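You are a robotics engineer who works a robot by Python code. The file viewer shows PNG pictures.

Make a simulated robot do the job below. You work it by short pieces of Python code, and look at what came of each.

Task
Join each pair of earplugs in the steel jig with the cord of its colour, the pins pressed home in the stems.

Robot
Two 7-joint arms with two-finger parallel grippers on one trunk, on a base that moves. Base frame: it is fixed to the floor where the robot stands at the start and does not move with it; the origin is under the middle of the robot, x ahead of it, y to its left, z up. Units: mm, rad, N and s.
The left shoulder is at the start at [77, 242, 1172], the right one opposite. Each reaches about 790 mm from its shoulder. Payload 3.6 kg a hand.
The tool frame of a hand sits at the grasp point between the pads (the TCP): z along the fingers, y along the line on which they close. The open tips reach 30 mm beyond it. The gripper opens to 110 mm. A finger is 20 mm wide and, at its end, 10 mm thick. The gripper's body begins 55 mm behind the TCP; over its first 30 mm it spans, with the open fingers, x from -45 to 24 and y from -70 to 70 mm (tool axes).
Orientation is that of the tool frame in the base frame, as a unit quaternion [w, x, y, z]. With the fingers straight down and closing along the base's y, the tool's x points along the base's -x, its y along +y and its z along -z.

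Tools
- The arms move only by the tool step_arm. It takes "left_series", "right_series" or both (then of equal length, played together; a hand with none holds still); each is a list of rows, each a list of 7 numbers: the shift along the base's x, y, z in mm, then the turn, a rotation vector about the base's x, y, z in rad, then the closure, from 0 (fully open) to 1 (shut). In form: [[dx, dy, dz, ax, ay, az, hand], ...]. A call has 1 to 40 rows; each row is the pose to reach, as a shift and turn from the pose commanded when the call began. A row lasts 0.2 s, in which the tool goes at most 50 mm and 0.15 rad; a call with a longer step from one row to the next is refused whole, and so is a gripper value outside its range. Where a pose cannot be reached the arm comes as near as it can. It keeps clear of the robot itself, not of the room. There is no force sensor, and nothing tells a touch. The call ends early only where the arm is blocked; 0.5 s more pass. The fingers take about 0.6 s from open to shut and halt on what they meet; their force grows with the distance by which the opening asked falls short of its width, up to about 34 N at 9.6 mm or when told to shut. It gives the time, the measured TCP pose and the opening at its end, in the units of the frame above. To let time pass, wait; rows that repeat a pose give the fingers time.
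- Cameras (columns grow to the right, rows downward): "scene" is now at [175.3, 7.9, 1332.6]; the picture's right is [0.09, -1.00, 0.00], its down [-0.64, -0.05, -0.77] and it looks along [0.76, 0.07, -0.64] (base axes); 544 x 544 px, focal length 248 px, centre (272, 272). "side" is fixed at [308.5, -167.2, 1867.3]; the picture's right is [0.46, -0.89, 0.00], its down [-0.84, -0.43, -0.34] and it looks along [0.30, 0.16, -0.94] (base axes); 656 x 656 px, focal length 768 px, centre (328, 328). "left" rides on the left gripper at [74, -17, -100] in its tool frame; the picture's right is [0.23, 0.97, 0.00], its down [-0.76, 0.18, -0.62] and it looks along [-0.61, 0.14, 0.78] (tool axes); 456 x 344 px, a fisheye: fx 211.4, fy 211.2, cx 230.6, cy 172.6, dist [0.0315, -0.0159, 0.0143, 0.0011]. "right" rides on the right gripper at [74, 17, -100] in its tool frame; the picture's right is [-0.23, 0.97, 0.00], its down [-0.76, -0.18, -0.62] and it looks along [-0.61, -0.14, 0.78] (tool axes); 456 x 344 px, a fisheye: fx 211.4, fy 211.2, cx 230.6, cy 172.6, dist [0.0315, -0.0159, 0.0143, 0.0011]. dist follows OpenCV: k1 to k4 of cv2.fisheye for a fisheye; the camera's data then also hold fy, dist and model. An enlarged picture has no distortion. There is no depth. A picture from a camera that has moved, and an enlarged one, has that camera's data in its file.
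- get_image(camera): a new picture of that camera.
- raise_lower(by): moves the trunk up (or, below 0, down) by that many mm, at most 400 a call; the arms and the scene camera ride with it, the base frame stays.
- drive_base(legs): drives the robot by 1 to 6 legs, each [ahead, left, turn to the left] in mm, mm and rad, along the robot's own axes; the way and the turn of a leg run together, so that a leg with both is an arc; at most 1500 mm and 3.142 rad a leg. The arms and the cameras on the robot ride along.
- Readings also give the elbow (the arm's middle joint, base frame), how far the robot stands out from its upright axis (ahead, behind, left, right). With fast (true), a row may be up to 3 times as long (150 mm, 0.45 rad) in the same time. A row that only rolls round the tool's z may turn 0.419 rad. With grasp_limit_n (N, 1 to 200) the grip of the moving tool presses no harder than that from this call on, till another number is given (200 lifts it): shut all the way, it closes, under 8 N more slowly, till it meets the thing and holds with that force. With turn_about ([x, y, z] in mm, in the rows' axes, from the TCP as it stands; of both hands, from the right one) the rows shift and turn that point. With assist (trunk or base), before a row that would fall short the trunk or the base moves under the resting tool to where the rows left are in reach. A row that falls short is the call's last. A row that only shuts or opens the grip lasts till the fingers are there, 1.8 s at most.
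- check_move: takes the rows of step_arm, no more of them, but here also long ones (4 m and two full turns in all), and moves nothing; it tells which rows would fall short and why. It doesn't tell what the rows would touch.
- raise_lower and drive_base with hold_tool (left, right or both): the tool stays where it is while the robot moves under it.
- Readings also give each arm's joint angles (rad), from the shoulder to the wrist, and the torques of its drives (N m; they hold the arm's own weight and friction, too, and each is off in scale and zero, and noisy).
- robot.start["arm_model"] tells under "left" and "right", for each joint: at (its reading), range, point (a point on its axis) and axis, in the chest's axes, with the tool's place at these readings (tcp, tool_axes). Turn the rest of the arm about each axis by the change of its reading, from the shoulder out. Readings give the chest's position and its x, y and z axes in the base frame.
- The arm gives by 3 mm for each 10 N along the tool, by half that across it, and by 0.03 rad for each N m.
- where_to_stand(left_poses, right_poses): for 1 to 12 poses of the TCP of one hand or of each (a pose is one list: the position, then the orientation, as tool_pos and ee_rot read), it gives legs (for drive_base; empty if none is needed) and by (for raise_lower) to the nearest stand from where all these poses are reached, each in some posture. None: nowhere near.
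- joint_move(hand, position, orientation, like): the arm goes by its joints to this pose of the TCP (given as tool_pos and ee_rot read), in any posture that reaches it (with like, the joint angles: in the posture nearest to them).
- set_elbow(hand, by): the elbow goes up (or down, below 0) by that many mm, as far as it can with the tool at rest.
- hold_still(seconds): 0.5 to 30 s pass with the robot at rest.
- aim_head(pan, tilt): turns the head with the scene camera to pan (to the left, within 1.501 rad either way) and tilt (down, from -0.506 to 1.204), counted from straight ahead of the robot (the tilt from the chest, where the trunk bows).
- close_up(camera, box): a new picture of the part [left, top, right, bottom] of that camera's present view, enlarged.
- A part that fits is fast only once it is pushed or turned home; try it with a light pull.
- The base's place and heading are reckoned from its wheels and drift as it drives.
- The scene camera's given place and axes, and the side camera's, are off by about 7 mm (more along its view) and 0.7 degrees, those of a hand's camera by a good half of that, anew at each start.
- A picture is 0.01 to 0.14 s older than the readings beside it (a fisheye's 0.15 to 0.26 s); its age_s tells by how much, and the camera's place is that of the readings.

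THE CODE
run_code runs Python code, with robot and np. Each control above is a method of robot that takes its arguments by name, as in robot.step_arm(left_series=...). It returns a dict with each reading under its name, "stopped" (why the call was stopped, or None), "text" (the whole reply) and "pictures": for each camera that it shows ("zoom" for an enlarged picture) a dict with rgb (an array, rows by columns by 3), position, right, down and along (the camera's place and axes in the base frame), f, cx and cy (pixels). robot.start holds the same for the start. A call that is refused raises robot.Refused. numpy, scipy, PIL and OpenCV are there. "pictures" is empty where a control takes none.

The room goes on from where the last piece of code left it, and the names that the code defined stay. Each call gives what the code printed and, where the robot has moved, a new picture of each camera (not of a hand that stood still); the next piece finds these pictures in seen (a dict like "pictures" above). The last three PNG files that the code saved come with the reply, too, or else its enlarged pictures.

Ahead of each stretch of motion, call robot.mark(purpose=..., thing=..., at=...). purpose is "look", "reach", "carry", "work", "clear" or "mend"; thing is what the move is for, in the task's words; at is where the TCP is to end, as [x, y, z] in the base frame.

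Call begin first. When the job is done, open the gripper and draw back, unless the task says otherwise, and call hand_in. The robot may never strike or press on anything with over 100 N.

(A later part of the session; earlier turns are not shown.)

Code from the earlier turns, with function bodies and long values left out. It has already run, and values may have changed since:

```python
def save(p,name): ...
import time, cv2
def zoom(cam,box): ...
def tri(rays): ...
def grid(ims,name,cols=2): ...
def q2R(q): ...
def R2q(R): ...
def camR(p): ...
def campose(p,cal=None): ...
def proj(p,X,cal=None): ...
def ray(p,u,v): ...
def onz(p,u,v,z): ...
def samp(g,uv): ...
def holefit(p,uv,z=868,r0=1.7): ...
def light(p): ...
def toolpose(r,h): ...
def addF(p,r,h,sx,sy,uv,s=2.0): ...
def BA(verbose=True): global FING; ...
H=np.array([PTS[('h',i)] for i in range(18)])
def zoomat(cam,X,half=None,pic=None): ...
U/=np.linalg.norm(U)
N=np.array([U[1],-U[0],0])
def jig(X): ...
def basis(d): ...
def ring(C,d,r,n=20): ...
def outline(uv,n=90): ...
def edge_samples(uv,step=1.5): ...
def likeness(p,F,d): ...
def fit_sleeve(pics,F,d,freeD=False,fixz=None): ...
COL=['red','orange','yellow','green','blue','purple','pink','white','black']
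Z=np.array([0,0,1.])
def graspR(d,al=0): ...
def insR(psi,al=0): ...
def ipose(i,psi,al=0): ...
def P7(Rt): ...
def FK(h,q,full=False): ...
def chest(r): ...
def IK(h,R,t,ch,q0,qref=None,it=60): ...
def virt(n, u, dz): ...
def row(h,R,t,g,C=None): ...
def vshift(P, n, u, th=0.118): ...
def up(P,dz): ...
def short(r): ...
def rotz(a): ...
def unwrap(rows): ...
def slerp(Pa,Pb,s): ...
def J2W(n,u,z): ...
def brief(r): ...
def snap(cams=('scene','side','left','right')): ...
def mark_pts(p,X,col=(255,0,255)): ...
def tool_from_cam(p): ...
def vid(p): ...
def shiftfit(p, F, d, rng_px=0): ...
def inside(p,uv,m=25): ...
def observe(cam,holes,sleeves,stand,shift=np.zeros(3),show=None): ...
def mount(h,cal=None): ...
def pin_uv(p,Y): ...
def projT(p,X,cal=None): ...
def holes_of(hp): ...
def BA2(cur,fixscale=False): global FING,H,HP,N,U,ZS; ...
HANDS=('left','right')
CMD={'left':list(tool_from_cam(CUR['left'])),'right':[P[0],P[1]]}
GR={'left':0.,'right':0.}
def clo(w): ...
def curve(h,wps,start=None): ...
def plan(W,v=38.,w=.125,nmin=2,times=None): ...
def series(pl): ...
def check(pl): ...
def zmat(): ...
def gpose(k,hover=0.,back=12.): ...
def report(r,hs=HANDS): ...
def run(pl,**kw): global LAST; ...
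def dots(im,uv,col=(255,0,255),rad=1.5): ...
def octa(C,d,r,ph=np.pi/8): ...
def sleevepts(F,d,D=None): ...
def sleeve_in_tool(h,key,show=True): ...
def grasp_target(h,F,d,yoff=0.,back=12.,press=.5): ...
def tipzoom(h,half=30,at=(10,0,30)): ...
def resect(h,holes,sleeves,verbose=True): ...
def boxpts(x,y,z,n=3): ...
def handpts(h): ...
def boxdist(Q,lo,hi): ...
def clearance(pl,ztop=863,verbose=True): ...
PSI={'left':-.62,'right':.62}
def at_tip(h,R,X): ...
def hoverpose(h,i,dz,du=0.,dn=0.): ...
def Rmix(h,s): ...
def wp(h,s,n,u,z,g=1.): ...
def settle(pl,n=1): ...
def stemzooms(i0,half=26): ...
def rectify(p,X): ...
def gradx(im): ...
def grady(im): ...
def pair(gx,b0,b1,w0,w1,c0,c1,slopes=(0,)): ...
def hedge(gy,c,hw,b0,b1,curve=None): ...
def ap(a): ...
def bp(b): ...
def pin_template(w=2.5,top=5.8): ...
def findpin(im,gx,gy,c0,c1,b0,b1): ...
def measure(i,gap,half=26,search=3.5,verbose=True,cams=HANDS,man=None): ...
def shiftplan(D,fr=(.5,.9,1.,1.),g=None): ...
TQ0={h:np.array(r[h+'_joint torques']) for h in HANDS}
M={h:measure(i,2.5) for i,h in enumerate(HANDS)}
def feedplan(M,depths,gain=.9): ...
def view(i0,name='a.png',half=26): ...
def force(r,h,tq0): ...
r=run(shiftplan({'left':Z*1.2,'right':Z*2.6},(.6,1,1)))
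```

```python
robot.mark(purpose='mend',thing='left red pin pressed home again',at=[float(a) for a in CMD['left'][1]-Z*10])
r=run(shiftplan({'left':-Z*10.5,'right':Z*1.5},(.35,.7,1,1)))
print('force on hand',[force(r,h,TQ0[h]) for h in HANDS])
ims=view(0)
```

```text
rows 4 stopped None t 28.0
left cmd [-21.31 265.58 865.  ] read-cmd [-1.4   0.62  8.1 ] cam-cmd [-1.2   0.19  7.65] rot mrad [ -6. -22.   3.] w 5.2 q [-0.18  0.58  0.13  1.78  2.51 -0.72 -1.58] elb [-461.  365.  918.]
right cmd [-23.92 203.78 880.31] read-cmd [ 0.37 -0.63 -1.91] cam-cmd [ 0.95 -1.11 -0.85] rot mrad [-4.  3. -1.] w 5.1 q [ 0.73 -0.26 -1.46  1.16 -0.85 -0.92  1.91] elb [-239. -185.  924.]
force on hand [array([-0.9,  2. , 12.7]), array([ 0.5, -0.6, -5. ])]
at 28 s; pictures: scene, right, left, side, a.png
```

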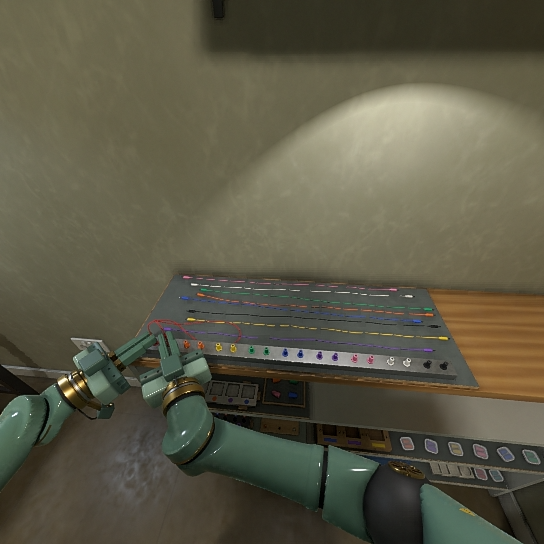

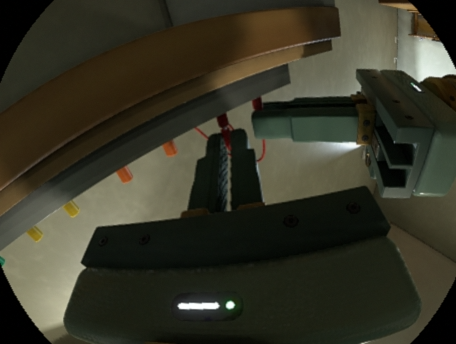

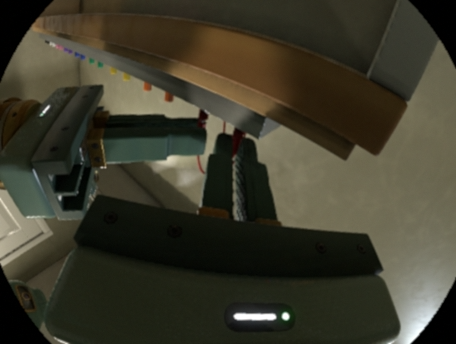

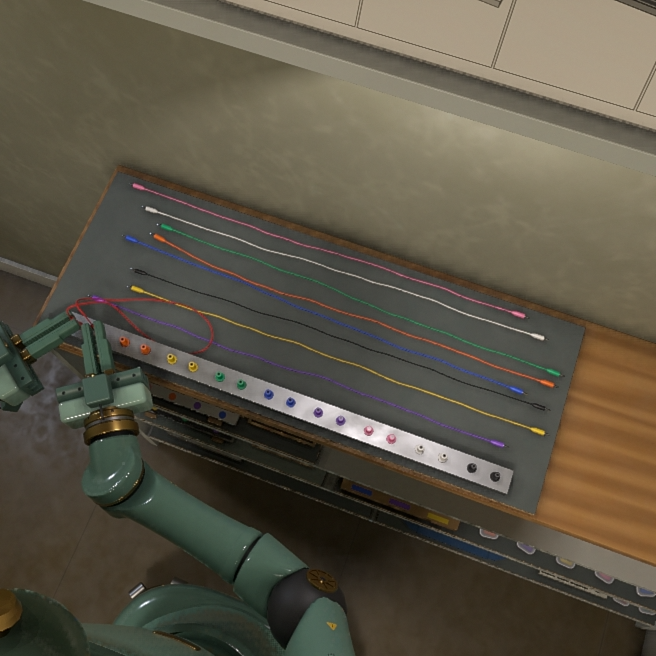

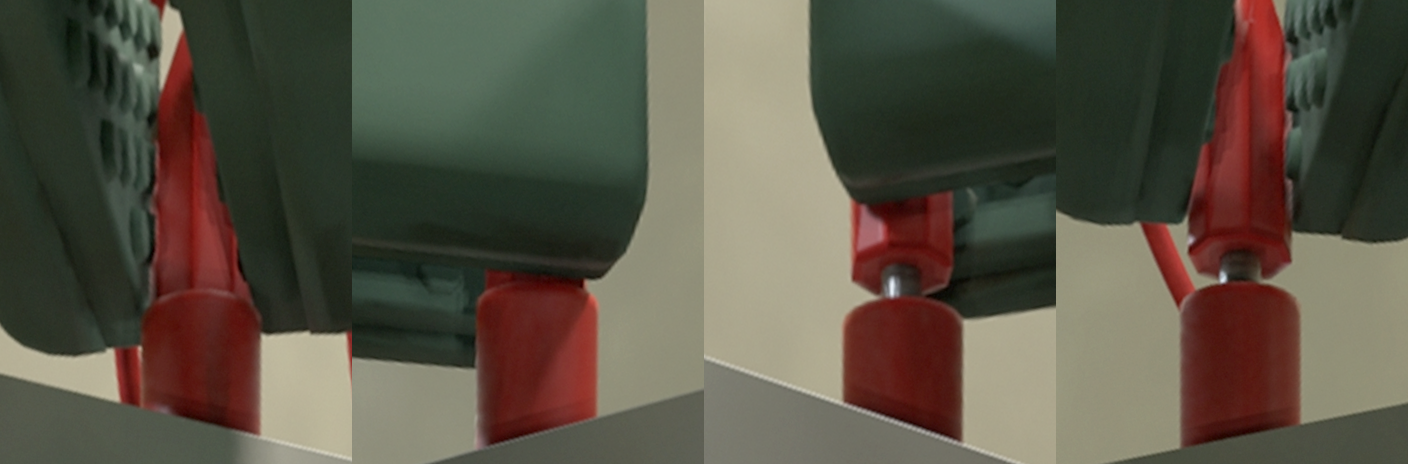

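```python
robot.mark(purpose='mend',thing='right red pin pressed home again',at=[float(a) for a in CMD['right'][1]-Z*12])
r=run(shiftplan({'left':Z*7.8,'right':-Z*12},(.3,.6,.9,1,1)))
print('force on hand',[force(r,h,TQ0[h]) for h in HANDS])
a=view(0)
robot.mark(purpose='work',thing='light pull on the red pins',at=[float(x) for x in CMD['right'][1]+Z*7.5])
r=run(shiftplan({'right':Z*7.5},(.5,1,1)))
print('force on hand',[force(r,h,TQ0[h]) for h in HANDS])
b=view(0); grid(a+b,'a.png',4)
grid([zoom('side',[50,250,230,430])['rgb'],zoom('scene',[135,290,255,410])['rgb']],'b.png')
```

```text
rows 5 stopped None t 29.1
left cmd [-21.31 265.58 872.8 ] read-cmd [-1.14  1.99  1.1 ] cam-cmd [-1.3   1.69  0.36] rot mrad [ 3. -2.  4.] w 5.2 q [-0.19  0.6   0.12  1.81  2.49 -0.69 -1.55] elb [-461.  367.  926.]
right cmd [-23.92 203.78 868.31] read-cmd [-1.07 -0.05  4.49] cam-cmd [-0.91 -0.38  4.55] rot mrad [ 12. -12.   0.] w 5.1 q [ 0.74 -0.27 -1.49  1.12 -0.89 -0.94  1.99] elb [-239. -185.  926.]
force on hand [array([ 2.8,  0.6, -2. ]), array([-0.8, -2.2, 13.5])]
rows 3 stopped None t 29.8
right cmd [-23.92 203.78 875.81] read-cmd [ 0.13  1.62 -0.61] cam-cmd [-0.2   0.06 -1.29] rot mrad [2. 1. 2.] w 5.1 q [ 0.74 -0.26 -1.48  1.15 -0.85 -0.93  1.94] elb [-238. -186.  925.]
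force on hand [array([ 0.4, -0.5, -1.6]), array([-0.2,  1.7,  0.7])]
at 30 s; pictures: scene, right, left, side, a.png, b.png
```

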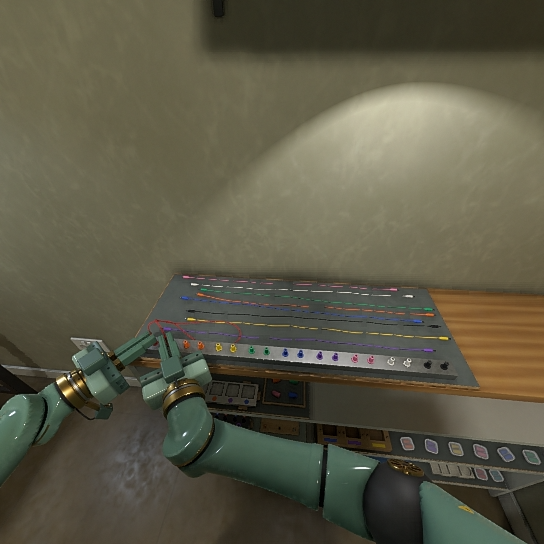

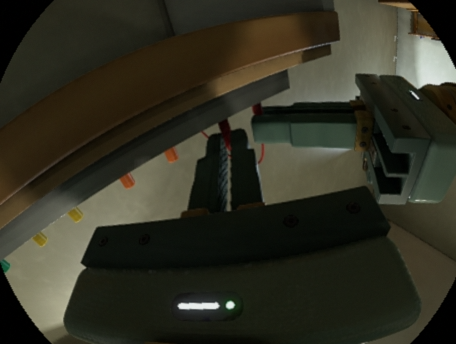

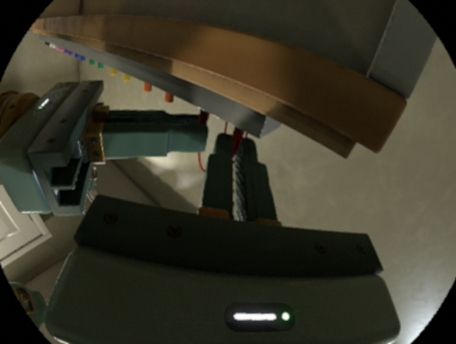

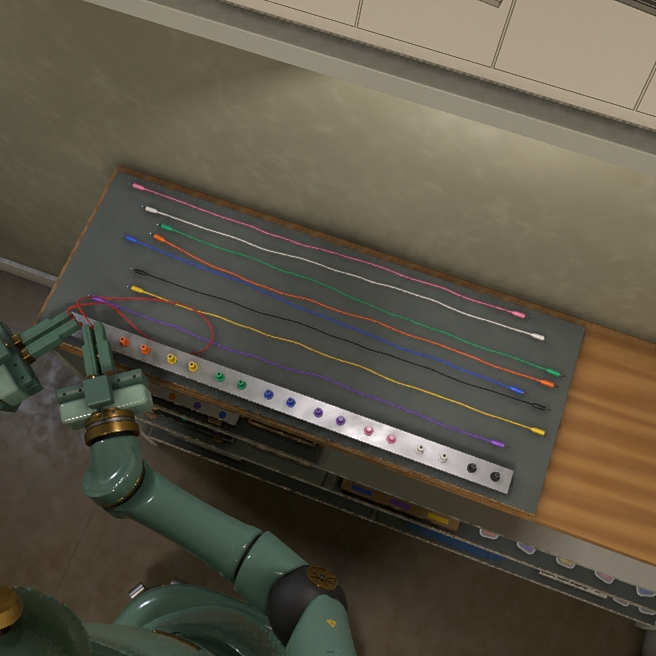

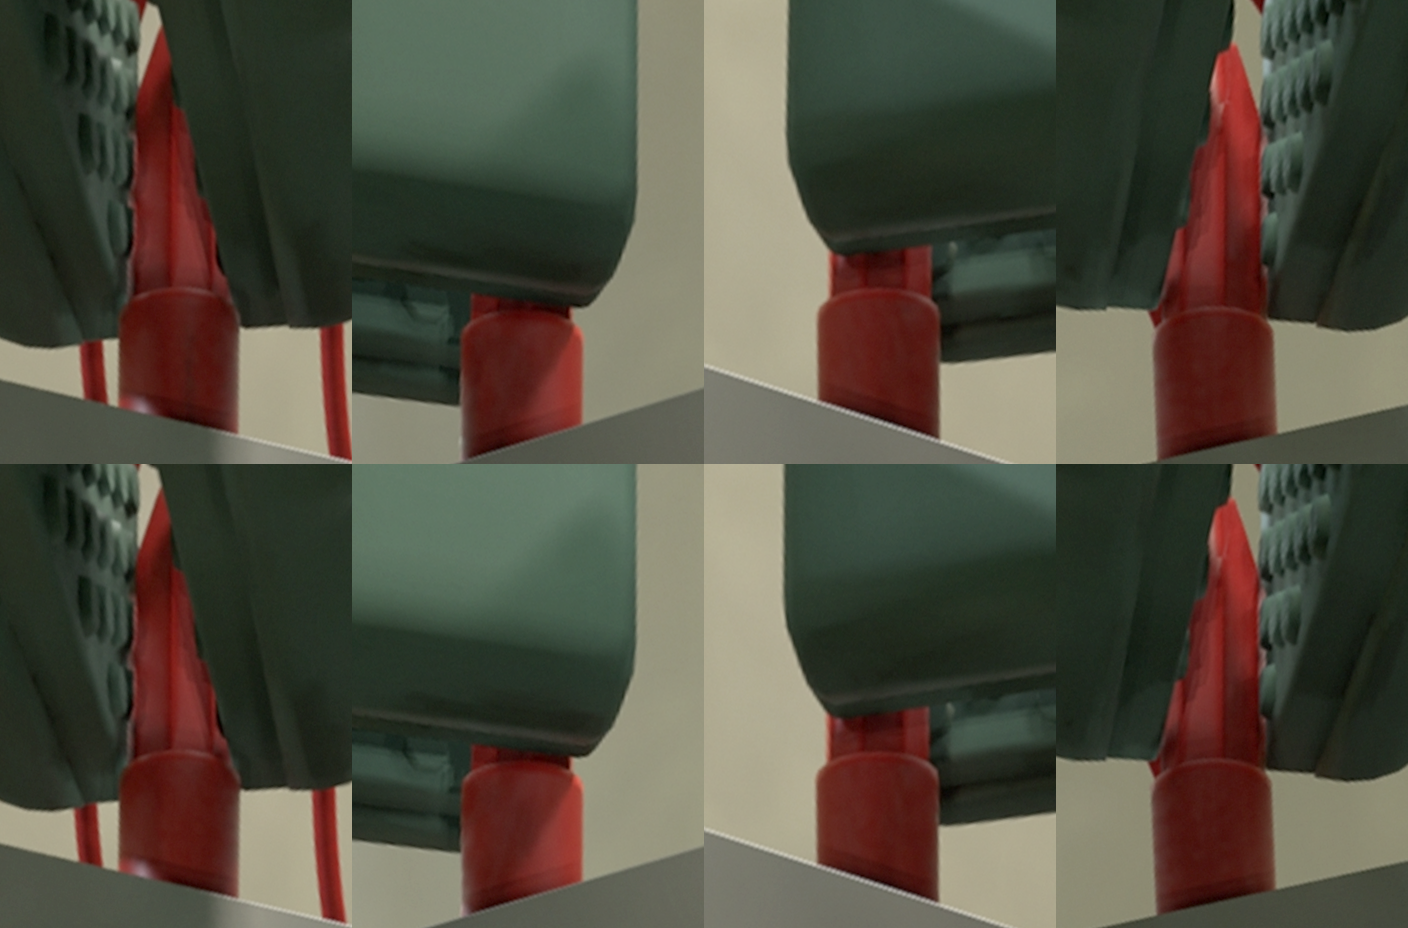

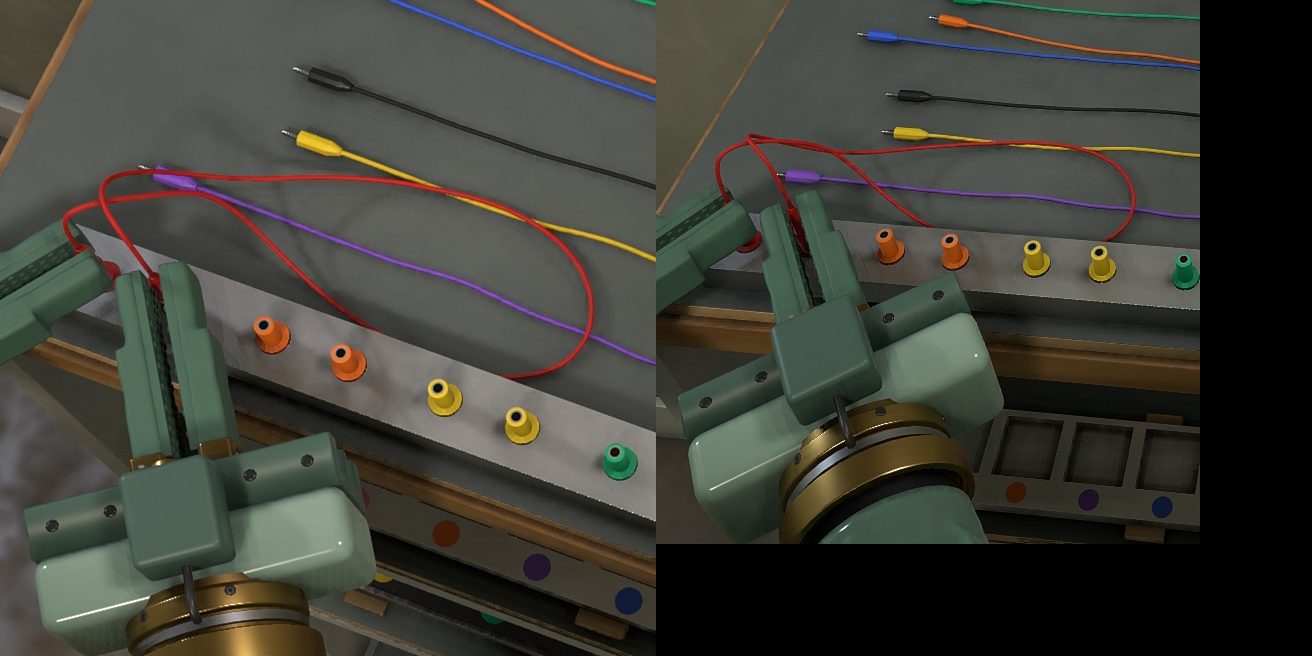

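```python
FT=np.array([0,0,30.])
def ftp(R,n,u,z,g): return R,J2W(n,u,z)-R@FT,g
def mixR(Ra,Rb,s): return slerp((Ra,0),(Rb,0),s)[0]
DONE=[0]
def clearance(pl,verbose=True,filled=None):
    out={}; filled=DONE if filled is None else filled
    for h in pl:
        for part,Pp in handpts(h).items():
            Q=[jig(t+Pp@R.T) for R,t,g in pl[h]]
            tb=[boxdist(q,(-40,-900,0),(275,325,830)) for q in Q]; jg=[boxdist(q,(-8,-365,830),(8,258,863)) for q in Q]; wl=[275-q[:,0].max() for q in Q]
            ar=[min([boxdist(q,(-4,jig(H[2*c+1])[1]-8,830),(45,jig(H[2*c])[1]+8,935)) for c in filled]+[999]) for q in Q]
            out[h[0]+'-'+part]='%d@%d %d@%d %d@%d %d'%(min(tb),np.argmin(tb),min(jg),np.argmin(jg),min(ar),np.argmin(ar),min(wl))
    if verbose: print('(table plugs arcs wall)',out)
    if len(pl)==2:
        from scipy.spatial.distance import cdist
        A_={h:np.vstack([v for k,v in handpts(h).items() if k!='fing']) for h in pl}
        d=[cdist(a[1]+A_['left']@a[0].T,b[1]+A_['right']@b[0].T).min() for a,b in zip(pl['left'],pl['right'])]; print('hand gap',round(min(d)),int(np.argmin(d)))
def backoff(h,d,g): R,t=CMD[h]; return R,t-R[:,2]*d,g
GO=clo(10)
gl=gpose(('purple','left'),22,12.5); gr=gpose(('purple','right'),22,12.5)
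Rl,Rr=CMD['left'][0],CMD['right'][0]
W={'left':[backoff('left',22,GO),ftp(mixR(Rl,gl[0],.25),-20,290,890,GO),ftp(mixR(Rl,gl[0],.7),25,305,890,GO),ftp(mixR(Rl,gl[0],.97),49,272,872,GO),(*gl,GO)],
   'right':[backoff('right',22,GO),ftp(mixR(Rr,gr[0],.25),-35,110,905,GO),ftp(mixR(Rr,gr[0],.7),10,-170,920,GO),ftp(mixR(Rr,gr[0],.97),47,-325,885,GO),(*gr,GO)]}
pl=settle(plan(W,v=36,w=.12,times=[2,1,1,1,3])); print(len(pl['left'])); clearance(pl); print(check(pl))
```

```text
26
(table plugs arcs wall) {'l-fing': '22@24 0@0 0@0 211', 'l-body': '22@0 74@24 2@24 165', 'l-wrist': '80@0 144@24 72@24 177', 'l-cam': '55@0 108@0 59@24 223', 'r-fing': '22@24 2@0 0@0 212', 'r-body': '21@0 29@0 78@0 166', 'r-wrist': '68@0 93@0 148@0 178', 'r-cam': '58@0 91@0 112@0 225'}
hand gap 30 0
every row is in reach
at 30 s; pictures: scene, side
```

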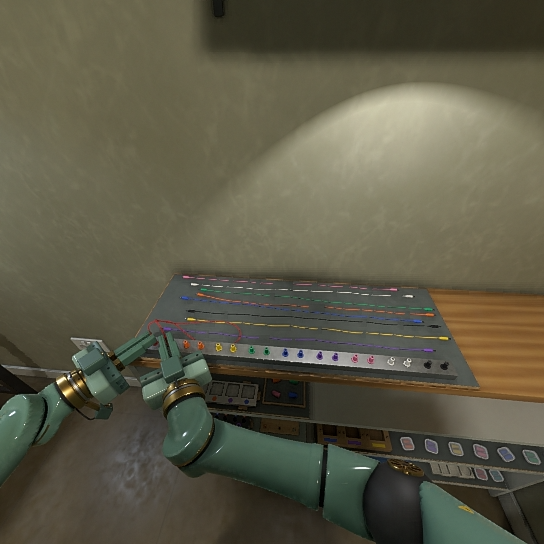

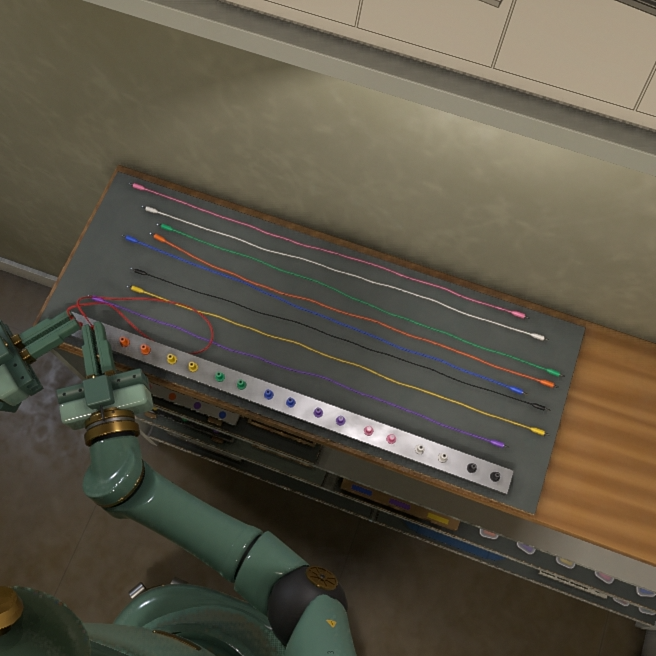

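```python
def release(d=22):
    robot.mark(purpose='clear',thing='let go of the joined cord',at=[float(a) for a in backoff('left',d,GO)[1]])
    return run({h:[backoff(h,0,GO),backoff(h,d*.3,GO),backoff(h,d,GO)] for h in HANDS})
r=release()
robot.mark(purpose='reach',thing='purple cord, both ends',at=[float(a) for a in gpose(('purple','left'))[1]])
pl=settle(plan({h:W[h][1:] for h in HANDS},v=36,w=.12,times=[1,1,1,3])); t=check(pl); print(t)
if t.startswith('every'):
    r=run(pl)
    SG={h:sleeve_in_tool(h,('purple',h)) for h in HANDS}
    grid([SG[h][2] for h in HANDS]+[zoom('scene',[135,280,265,410])['rgb'][:456],zoom('side',[50,230,260,440])['rgb'][:456,:544]],'a.png')
```

```text
rows 3 stopped None t 31.1
left cmd [-39.21 278.36 872.8 ] read-cmd [-1.76  1.08  0.3 ] cam-cmd [-1.65  2.24  1.08] rot mrad [-1. -2.  1.] w 10.3 q [-0.25  0.58  0.21  1.82  2.5  -0.77 -1.52] elb [-480.  363.  923.]
right cmd [-41.83 190.99 875.81] read-cmd [-0.08 -0.77 -0.51] cam-cmd [-0.71 -0.14 -2.09] rot mrad [-2.  2.  2.] w 10.3 q [ 0.69 -0.2  -1.49  1.26 -0.84 -0.97  1.89] elb [-245. -201.  914.]
every row is in reach
rows 21 stopped None t 35.6
left cmd [ 49.92 245.71 882.  ] read-cmd [-1.85  1.7   3.1 ] cam-cmd [-1.95  0.91  1.84] rot mrad [-5. -4. -3.] w 10.3 q [ 1.1   0.79 -0.94  1.59  1.86 -2.11 -0.23] elb [-203.  395. 1046.]
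right cmd [  48.7  -345.16  882.  ] read-cmd [-0.65 -1.58 -1.2 ] cam-cmd [ 0.03 -0.01  0.5 ] rot mrad [ 5. -3. -4.] w 10.3 q [ 1.51  0.88 -1.57  1.59  1.94 -1.68 -0.32] elb [-179. -514. 1123.]
('purple', 'left') map [ 49.95 258.21 833.  ] seen [ 48.87 257.89 833.  ] in tool [11.54  0.63 50.79] [ 1.    0.   -0.01] 0.82
('purple', 'right') map [  48.69 -357.66  833.  ] seen [  47.9  -357.12  833.  ] in tool [12.18  0.96 49.44] [ 1.   -0.01 -0.  ] 0.77
at 36 s; pictures: scene, right, left, side, a.png
```

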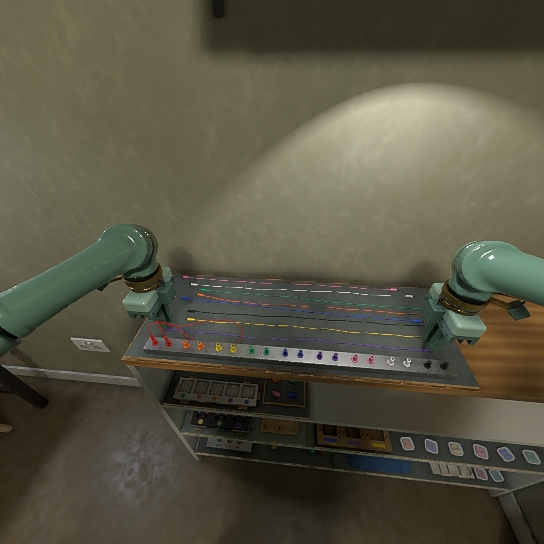

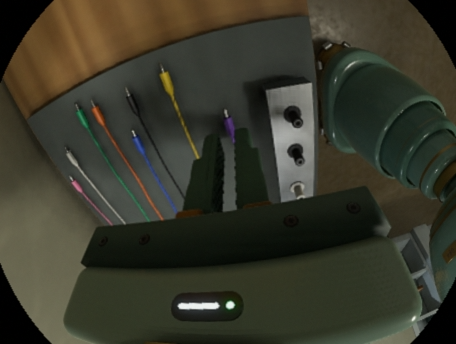

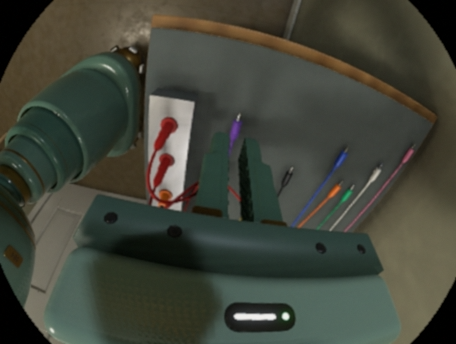

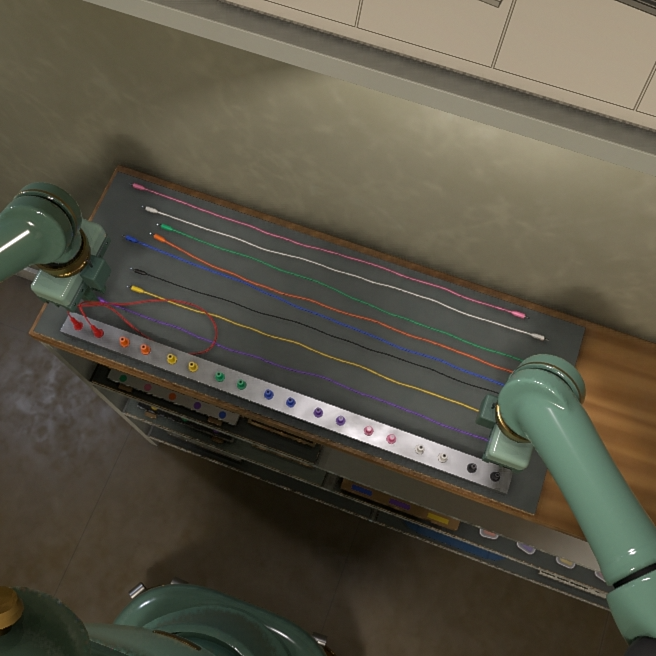

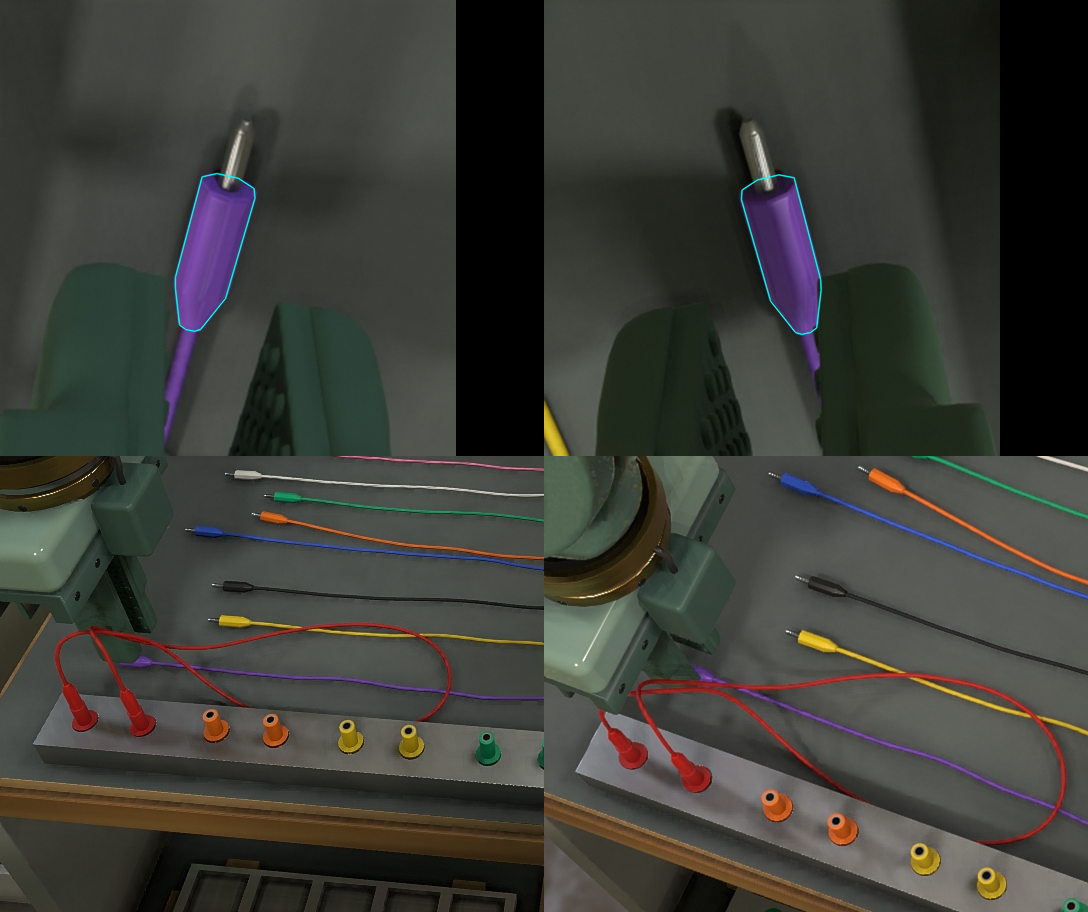

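```python
ZG={'left':858.1,'right':858.8}
def grip(SG,yoff={'left':0,'right':0},back=12.6,hands=HANDS):
    pl={}
    for h in hands:
        R,t=grasp_target(h,SG[h][0],SG[h][1],yoff[h],back); t[2]=ZG[h]; dz=CMD[h][1][2]-t[2]
        pl[h]=[(R,t+Z*dz*f,GR[h]) for f in(.72,.36,.1,0)]+[(R,t,1.)]
    r=run(pl,grasp_limit_n=30)
    return r
def inhand(h):
    # pin tip in the tool frame from the own camera, sleeve axis taken 2.8 mm inside the tips
    p=tipzoom(h,20,(14,0,27)); im=p['rgb'].copy()
    R,t=mount(h)
    Mo=lambda x: np.array([[x+dx,3.27*np.cos(a),27.2+3.27*np.sin(a)] for dx in(0,) for a in np.arange(9)*np.pi/4+np.pi/8])
    cv2.polylines(im,[((projT(p,Mo(12.6))-.5)*16).astype(np.int32)],False,(0,255,255),1,cv2.LINE_AA,4)
    dots(im,projT(p,[[20.7,0,27.2]]),(255,0,255),1.5); return im
r=grip(SG)
grid([inhand(h) for h in HANDS]+[zoom('scene',[135,280,265,410])['rgb'][:456,:456]],'a.png',3)
```

```text
rows 5 stopped None t 37.2
left cmd [ 50.58 244.52 858.1 ] read-cmd [-1.21  1.12  0.9 ] cam-cmd [-0.46  0.7   1.8 ] rot mrad [ 2. -1.  1.] w 5.0 q [ 1.06  0.76 -0.94  1.54  1.79 -2.06 -0.28] elb [-203.  386. 1034.]
right cmd [  47.66 -344.64  858.8 ] read-cmd [-1.44  1.14  0.3 ] cam-cmd [-0.91 -0.94  1.3 ] rot mrad [ 2. -3. -2.] w 5.2 q [ 1.48  0.86 -1.59  1.57  1.89 -1.62 -0.36] elb [-178. -513. 1114.]
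at 37 s; pictures: scene, right, left, side, a.png
```

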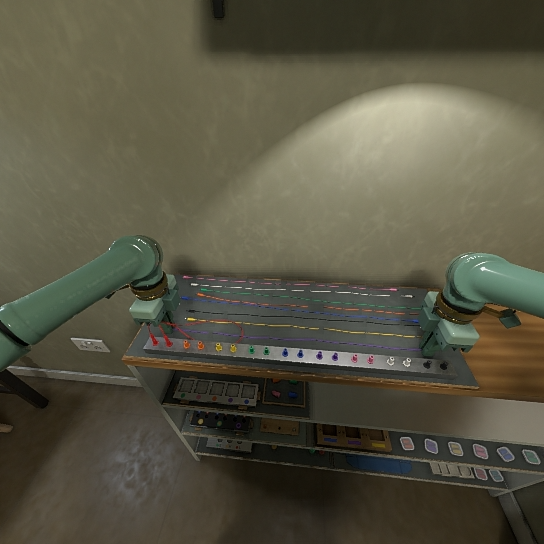

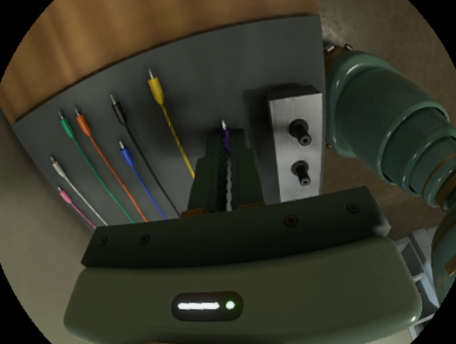

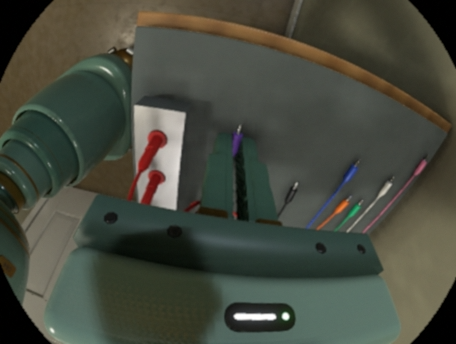

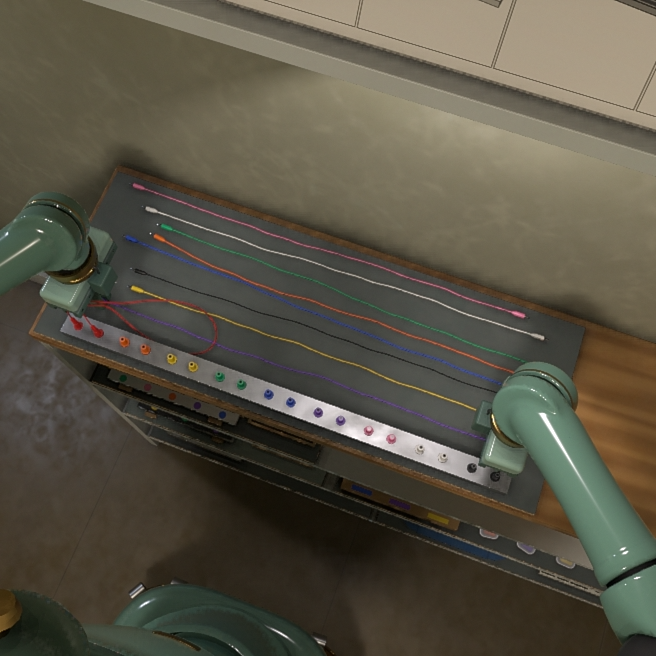

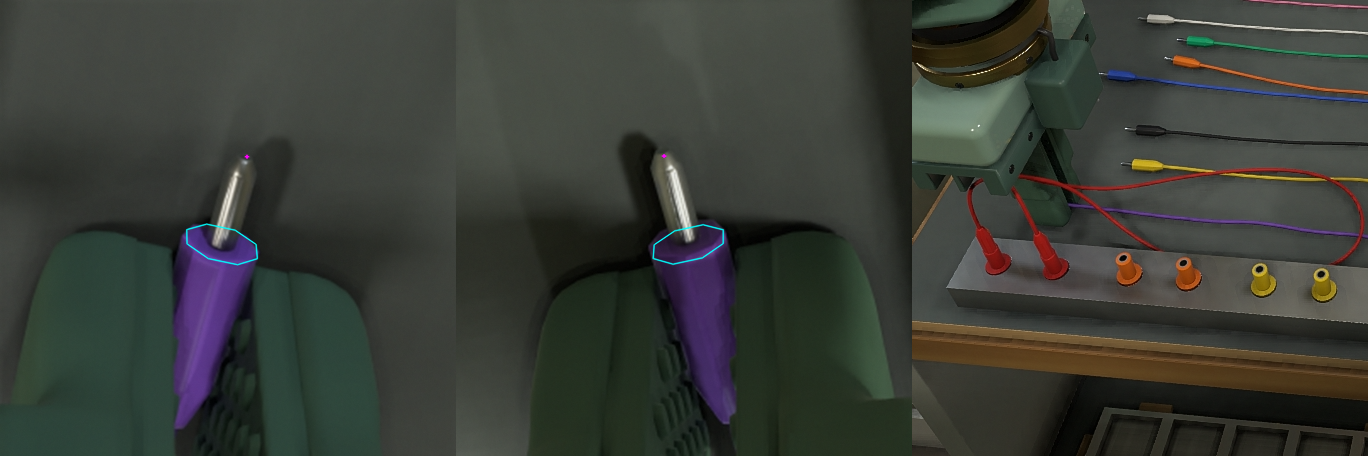

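```python
TIP={h:np.array([20.7,0,27.2]) for h in HANDS}
BIAS={'left':-1.0*N+1.3*U+1.2*Z,'right':.6*N-.5*U-.2*Z}
def hoverpose(h,i,dz,du=0.,dn=0.): return at_tip(h,insR(PSI[h]),H[i]+Z*dz+U*du+N*dn-BIAS[h])
def carryplan(ci,nback,nlay=60,ztop=940,gap=4.5,rot=(.1,.35,.7,.93),slip=True,v=36,nmid=None):
    W={}
    for k,h in enumerate(HANDS):
        s=1 if h=='left' else -1; n0,u0,z0=jig(CMD[h][1]+CMD[h][0]@TIP[h]); u1=jig(H[2*ci+k])[1]
        ue=u1+s*22; f=lambda a:u0+(ue-u0)*a
        w=[wp(h,0,n0+min(10,(nback-n0)*.2),u0-s*2.5,z0+18)]
        if slip: w+=[wp(h,0,nback,u0-s*5,866)]
        nm=nmid if nmid is not None else (nback+2*nlay)/3+8
        w+=[wp(h,rot[0],nback-8,u0-s*18+(ue-u0)*.04,918),wp(h,rot[1],nm,f(.4)-s*8,ztop),wp(h,rot[2],nlay,f(.8),ztop-5),wp(h,rot[3],20,ue,906),(*hoverpose(h,2*ci+k,17,s*2),1.),(*hoverpose(h,2*ci+k,gap),1.)]
        W[h]=w
    times=[2]+([2] if slip else [])+[1,1,1,1,2,2.5]
    return settle(plan(W,v=v,w=.125,times=times))
def showplan(pl):
    for a,b in list(zip(pl['left'],pl['right']))[::2]: print(jig(a[1]+a[0]@TIP['left']).round(),jig(b[1]+b[0]@TIP['right']).round(),end=' ; ')
    print()
pl=carryplan(5,125); print(len(pl['left'])); clearance(pl); showplan(pl); print(check(pl))
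```

```text
25
(table plugs arcs wall) {'l-fing': '1@0 13@23 0@0 136', 'l-body': '32@23 23@23 0@0 90', 'l-wrist': '67@23 85@18 51@0 102', 'l-cam': '33@17 44@16 42@11 148', 'r-fing': '1@0 15@23 338@23 136', 'r-body': '34@23 24@23 364@23 90', 'r-wrist': '69@23 85@17 427@23 102', 'r-cam': '33@17 43@16 402@23 148'}
hand gap 28 23
[ 51. 265. 834.] [  48. -365.  835.] ; [ 64. 262. 851.] [  61. -363.  851.] ; [125. 259. 869.] [ 125. -360.  869.] ; [114. 222. 923.] [ 114. -332.  923.] ; [ 99. 156. 938.] [  99. -297.  938.] ; [ 85.  93. 940.] [  85. -264.  940.] ; [ 74.  40. 938.] [  74. -234.  938.] ; [ 62.  -9. 935.] [  62. -207.  935.] ; [ 41. -56. 924.] [  41. -181.  924.] ; [ 16. -91. 902.] [  16. -158.  902.] ; [   1. -108.  877.] [  -1. -142.  878.] ; [   1. -110.  867.] [  -1. -140.  868.] ; [   1. -110.  866.] [  -1. -140.  868.] ; 
every row is in reach
at 37 s; pictures: scene, side
```

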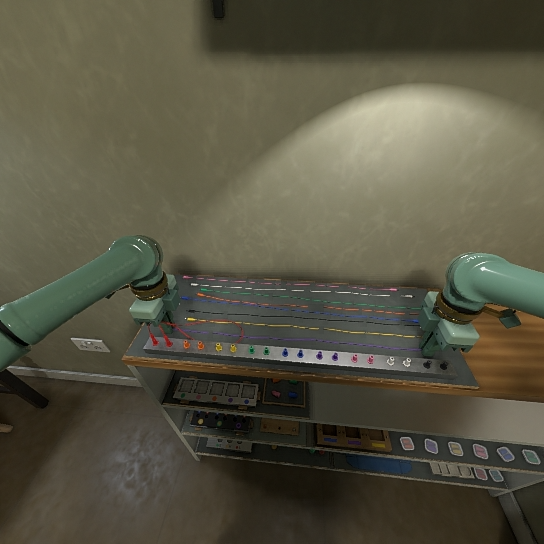

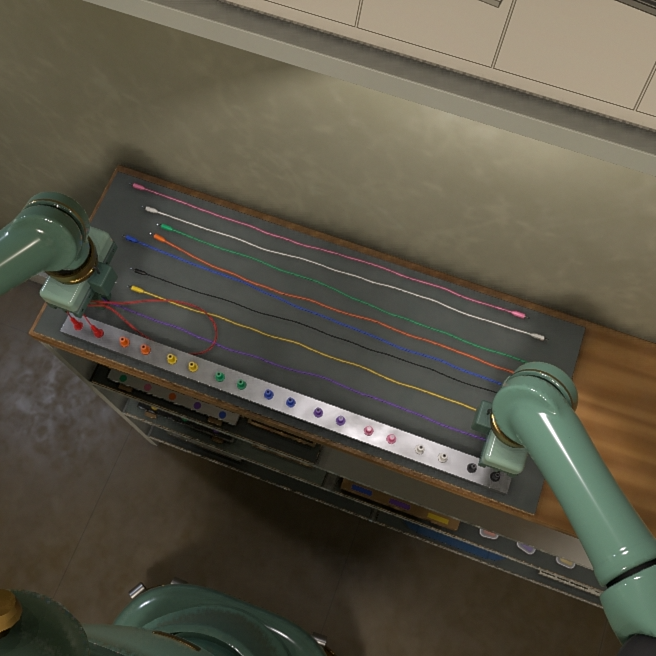

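```python
def carryplan(ci,nback,nlay=55,ztop=940,gap=4.5,rot=(.04,.2,.62,.93),slip=True,v=36):
    W={}
    for k,h in enumerate(HANDS):
        s=1 if h=='left' else -1; n0,u0,z0=jig(CMD[h][1]+CMD[h][0]@TIP[h]); u1=jig(H[2*ci+k])[1]
        ue=u1+s*22; f=lambda a:u0+(ue-u0)*a
        w=[wp(h,0,n0+min(10,(nback-n0)*.2),u0-s*1.5,z0+20)]
        if slip: w+=[wp(h,0,nback,u0-s*3,874)]
        w+=[wp(h,rot[0],nback-20,u0-s*9,925),wp(h,rot[1],nlay+22,f(.14)-s*14,ztop),wp(h,rot[2],nlay,f(.7),ztop-3),wp(h,rot[3],20,ue,906),(*hoverpose(h,2*ci+k,17,s*2),1.),(*hoverpose(h,2*ci+k,gap),1.)]
        W[h]=w
    times=[2]+([2.5] if slip else [])+[1.5,1,1,1,2,2.5]
    return settle(plan(W,v=v,w=.125,times=times))
def sep(pl):
    d=[np.linalg.norm(a[1]+a[0]@[-6,0,27]-b[1]-b[0]@[-6,0,27]) for a,b in zip([(*CMD['left'],1)]+pl['left'],[(*CMD['right'],1)]+pl['right'])]
    print('slack',(d[0]-np.array(d[1:12])).round(1))
def docarry(ci,pl):
    global M,TQ0
    clearance(pl); sep(pl); t=check(pl); print(t)
    if not t.startswith('every'): return
    robot.mark(purpose='carry',thing=COL[ci]+' cord to the '+COL[ci]+' earplugs',at=[float(a) for a in pl['left'][-1][1]])
    r=run(pl); TQ0={h:np.array(r[h+'_joint torques']) for h in HANDS}
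    M={h:measure(2*ci+k,4.5) for k,h in enumerate(HANDS)}
    grid(M['left'][2]+M['right'][2],'a.png',4)
    save(zoom('side',[40,130,600,560]),'b.png')
pl=carryplan(5,125); docarry(5,pl)
```

```text
(table plugs arcs wall) {'l-fing': '1@0 13@24 0@0 138', 'l-body': '32@24 23@24 0@0 92', 'l-wrist': '67@24 85@19 51@0 104', 'l-cam': '34@18 49@17 35@12 150', 'r-fing': '2@0 15@24 338@24 138', 'r-body': '34@24 24@24 364@24 92', 'r-wrist': '69@24 85@19 427@24 104', 'r-cam': '34@18 48@17 402@24 150'}
hand gap 28 24
slack [  0.5   1.9   3.3   4.2   5.5   9.4  19.8  51.6  95.7 136.8 180.7]
every row is in reach
rows 26 stopped None t 42.5
left cmd [-21.14 -93.99 886.98] read-cmd [-2.21  0.55  1.02] cam-cmd [-1.38 -0.42  1.29] rot mrad [-1. -0.  1.] w 5.0 q [ 0.04  0.04 -0.62  1.89  0.08 -0.23  0.  ] elb [-415.  182.  860.]
right cmd [ -22.74 -155.8   888.38] read-cmd [-0.11 -0.34  0.62] cam-cmd [ 0.98  0.28 -1.88] rot mrad [-1. -3. -3.] w 5.2 q [ 0.02  0.52 -0.52  2.05 -0.18 -0.1   0.59] elb [-412. -435.  893.]
  10 left stem c 1.08 w 7.37 top 0.07 | pin c 1.72 tip 4.23 slope 0.00 score 2.36
  10 right stem c 0.16 w 7.37 top -1.01 | pin c -0.61 tip 3.10 slope 0.02 score 2.34
hole 10 pin minus hole: N -1.33 U -0.07 z 3.90 [3.89 3.9 ] lean N 0.02 U -0.01
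  11 left stem c 0.84 w 7.37 top 0.05 | pin c 0.88 tip 2.84 slope -0.02 score 2.44
  11 right stem c 0.04 w 7.37 top -1.18 | pin c -0.39 tip 1.75 slope 0.00 score 2.56
hole 11 pin minus hole: N -0.42 U 0.27 z 2.92 [2.8  3.03] lean N 0.02 U 0.01
at 43 s; pictures: scene, right, left, side, a.png, b.png
```

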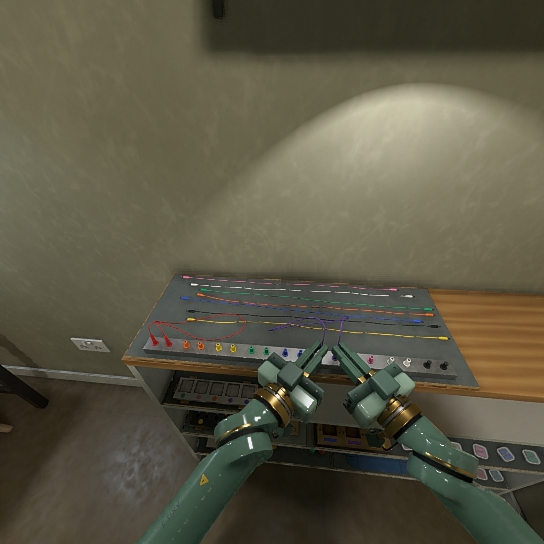

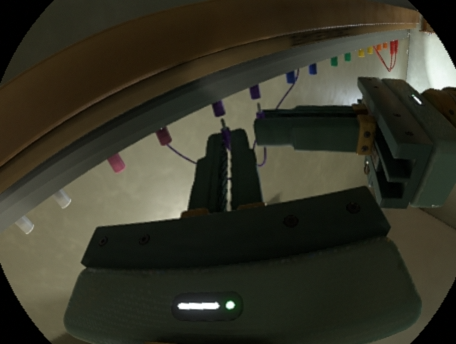

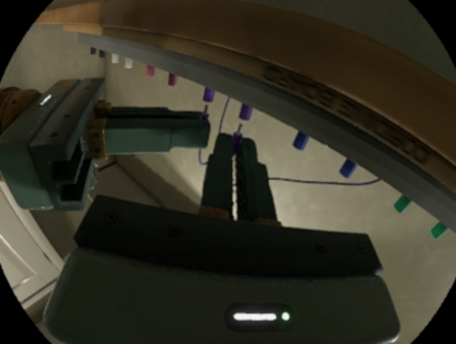

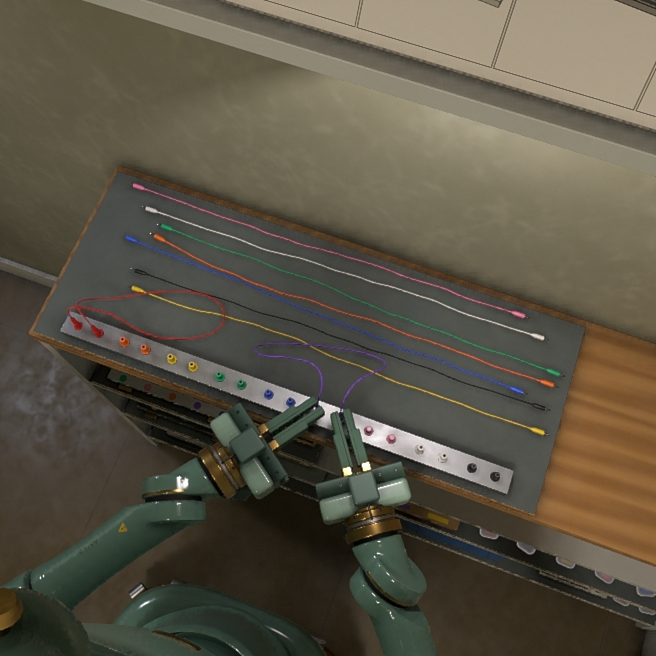

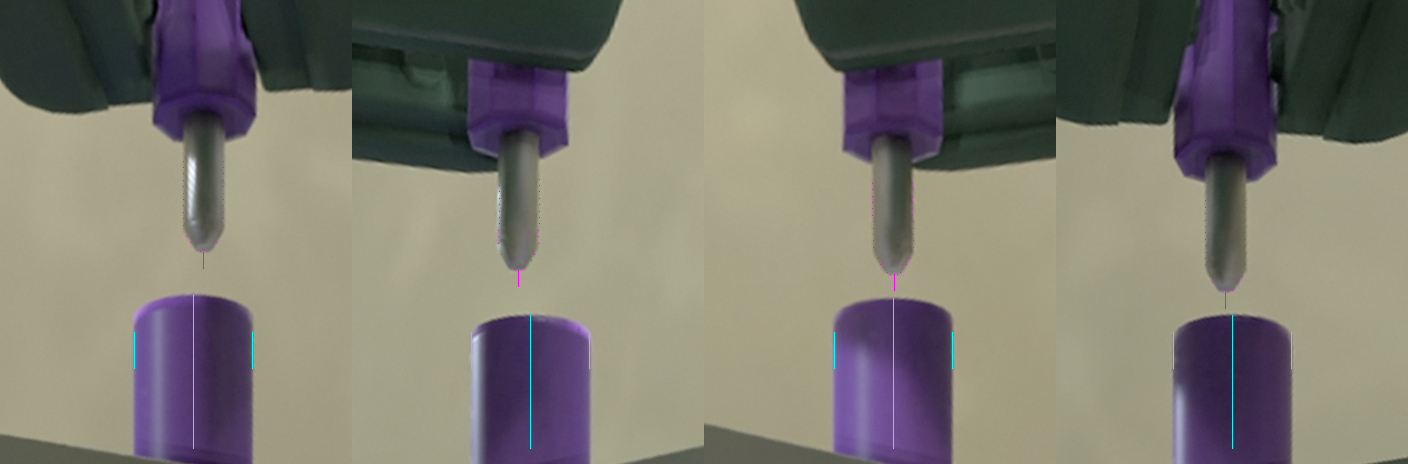

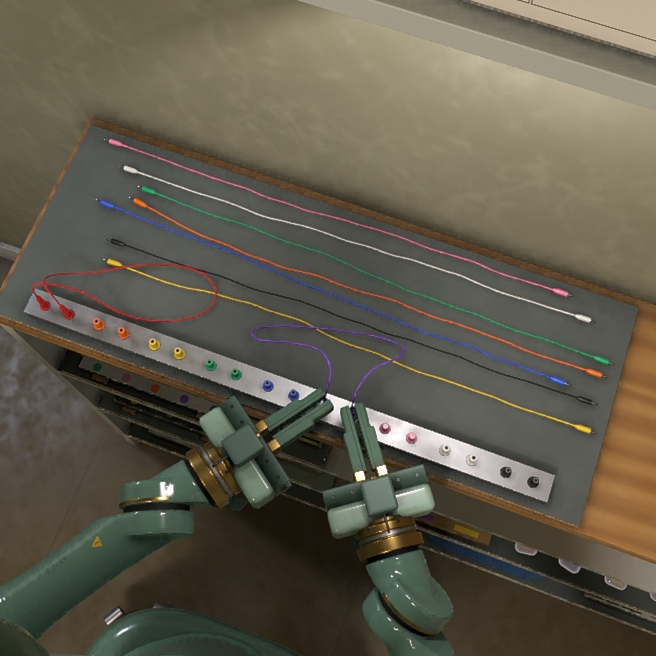

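```python
def press(ci,extra=5.2):
    robot.mark(purpose='work',thing=COL[ci]+' pins pressed home in the stems',at=[float(a) for a in CMD['left'][1]-Z*(M['left'][0][2]+8.1)])
    D=8.1+extra
    r=run(feedplan(M,[-2.2,-1.,1.,4.,7.,10.,D-1,D,D],gain=1.))
    F={h:force(r,h,TQ0[h]) for h in HANDS}; print('force on hand',F)
    return view(2*ci)
a=press(5)
```

```text
rows 9 stopped None t 44.6
left cmd [-19.8  -93.93 869.78] read-cmd [-3.01  0.82  5.02] cam-cmd [-1.56  0.16  5.34] rot mrad [ -8. -13.   1.] w 5.0 q [ 0.05  0.04 -0.62  1.83  0.06 -0.15 -0.01] elb [-410.  184.  861.]
right cmd [ -22.32 -156.07  872.16] read-cmd [0.78 0.78 3.44] cam-cmd [0.47 0.26 4.22] rot mrad [ 9. -8. -3.] w 5.2 q [ 0.01  0.49 -0.51  2.   -0.2  -0.04  0.56] elb [-418. -427.  890.]
force on hand {'left': array([-1.5,  3.3,  8. ]), 'right': array([-0.9, -2. ,  8.8])}
at 45 s; pictures: scene, right, left, side, a.png
```

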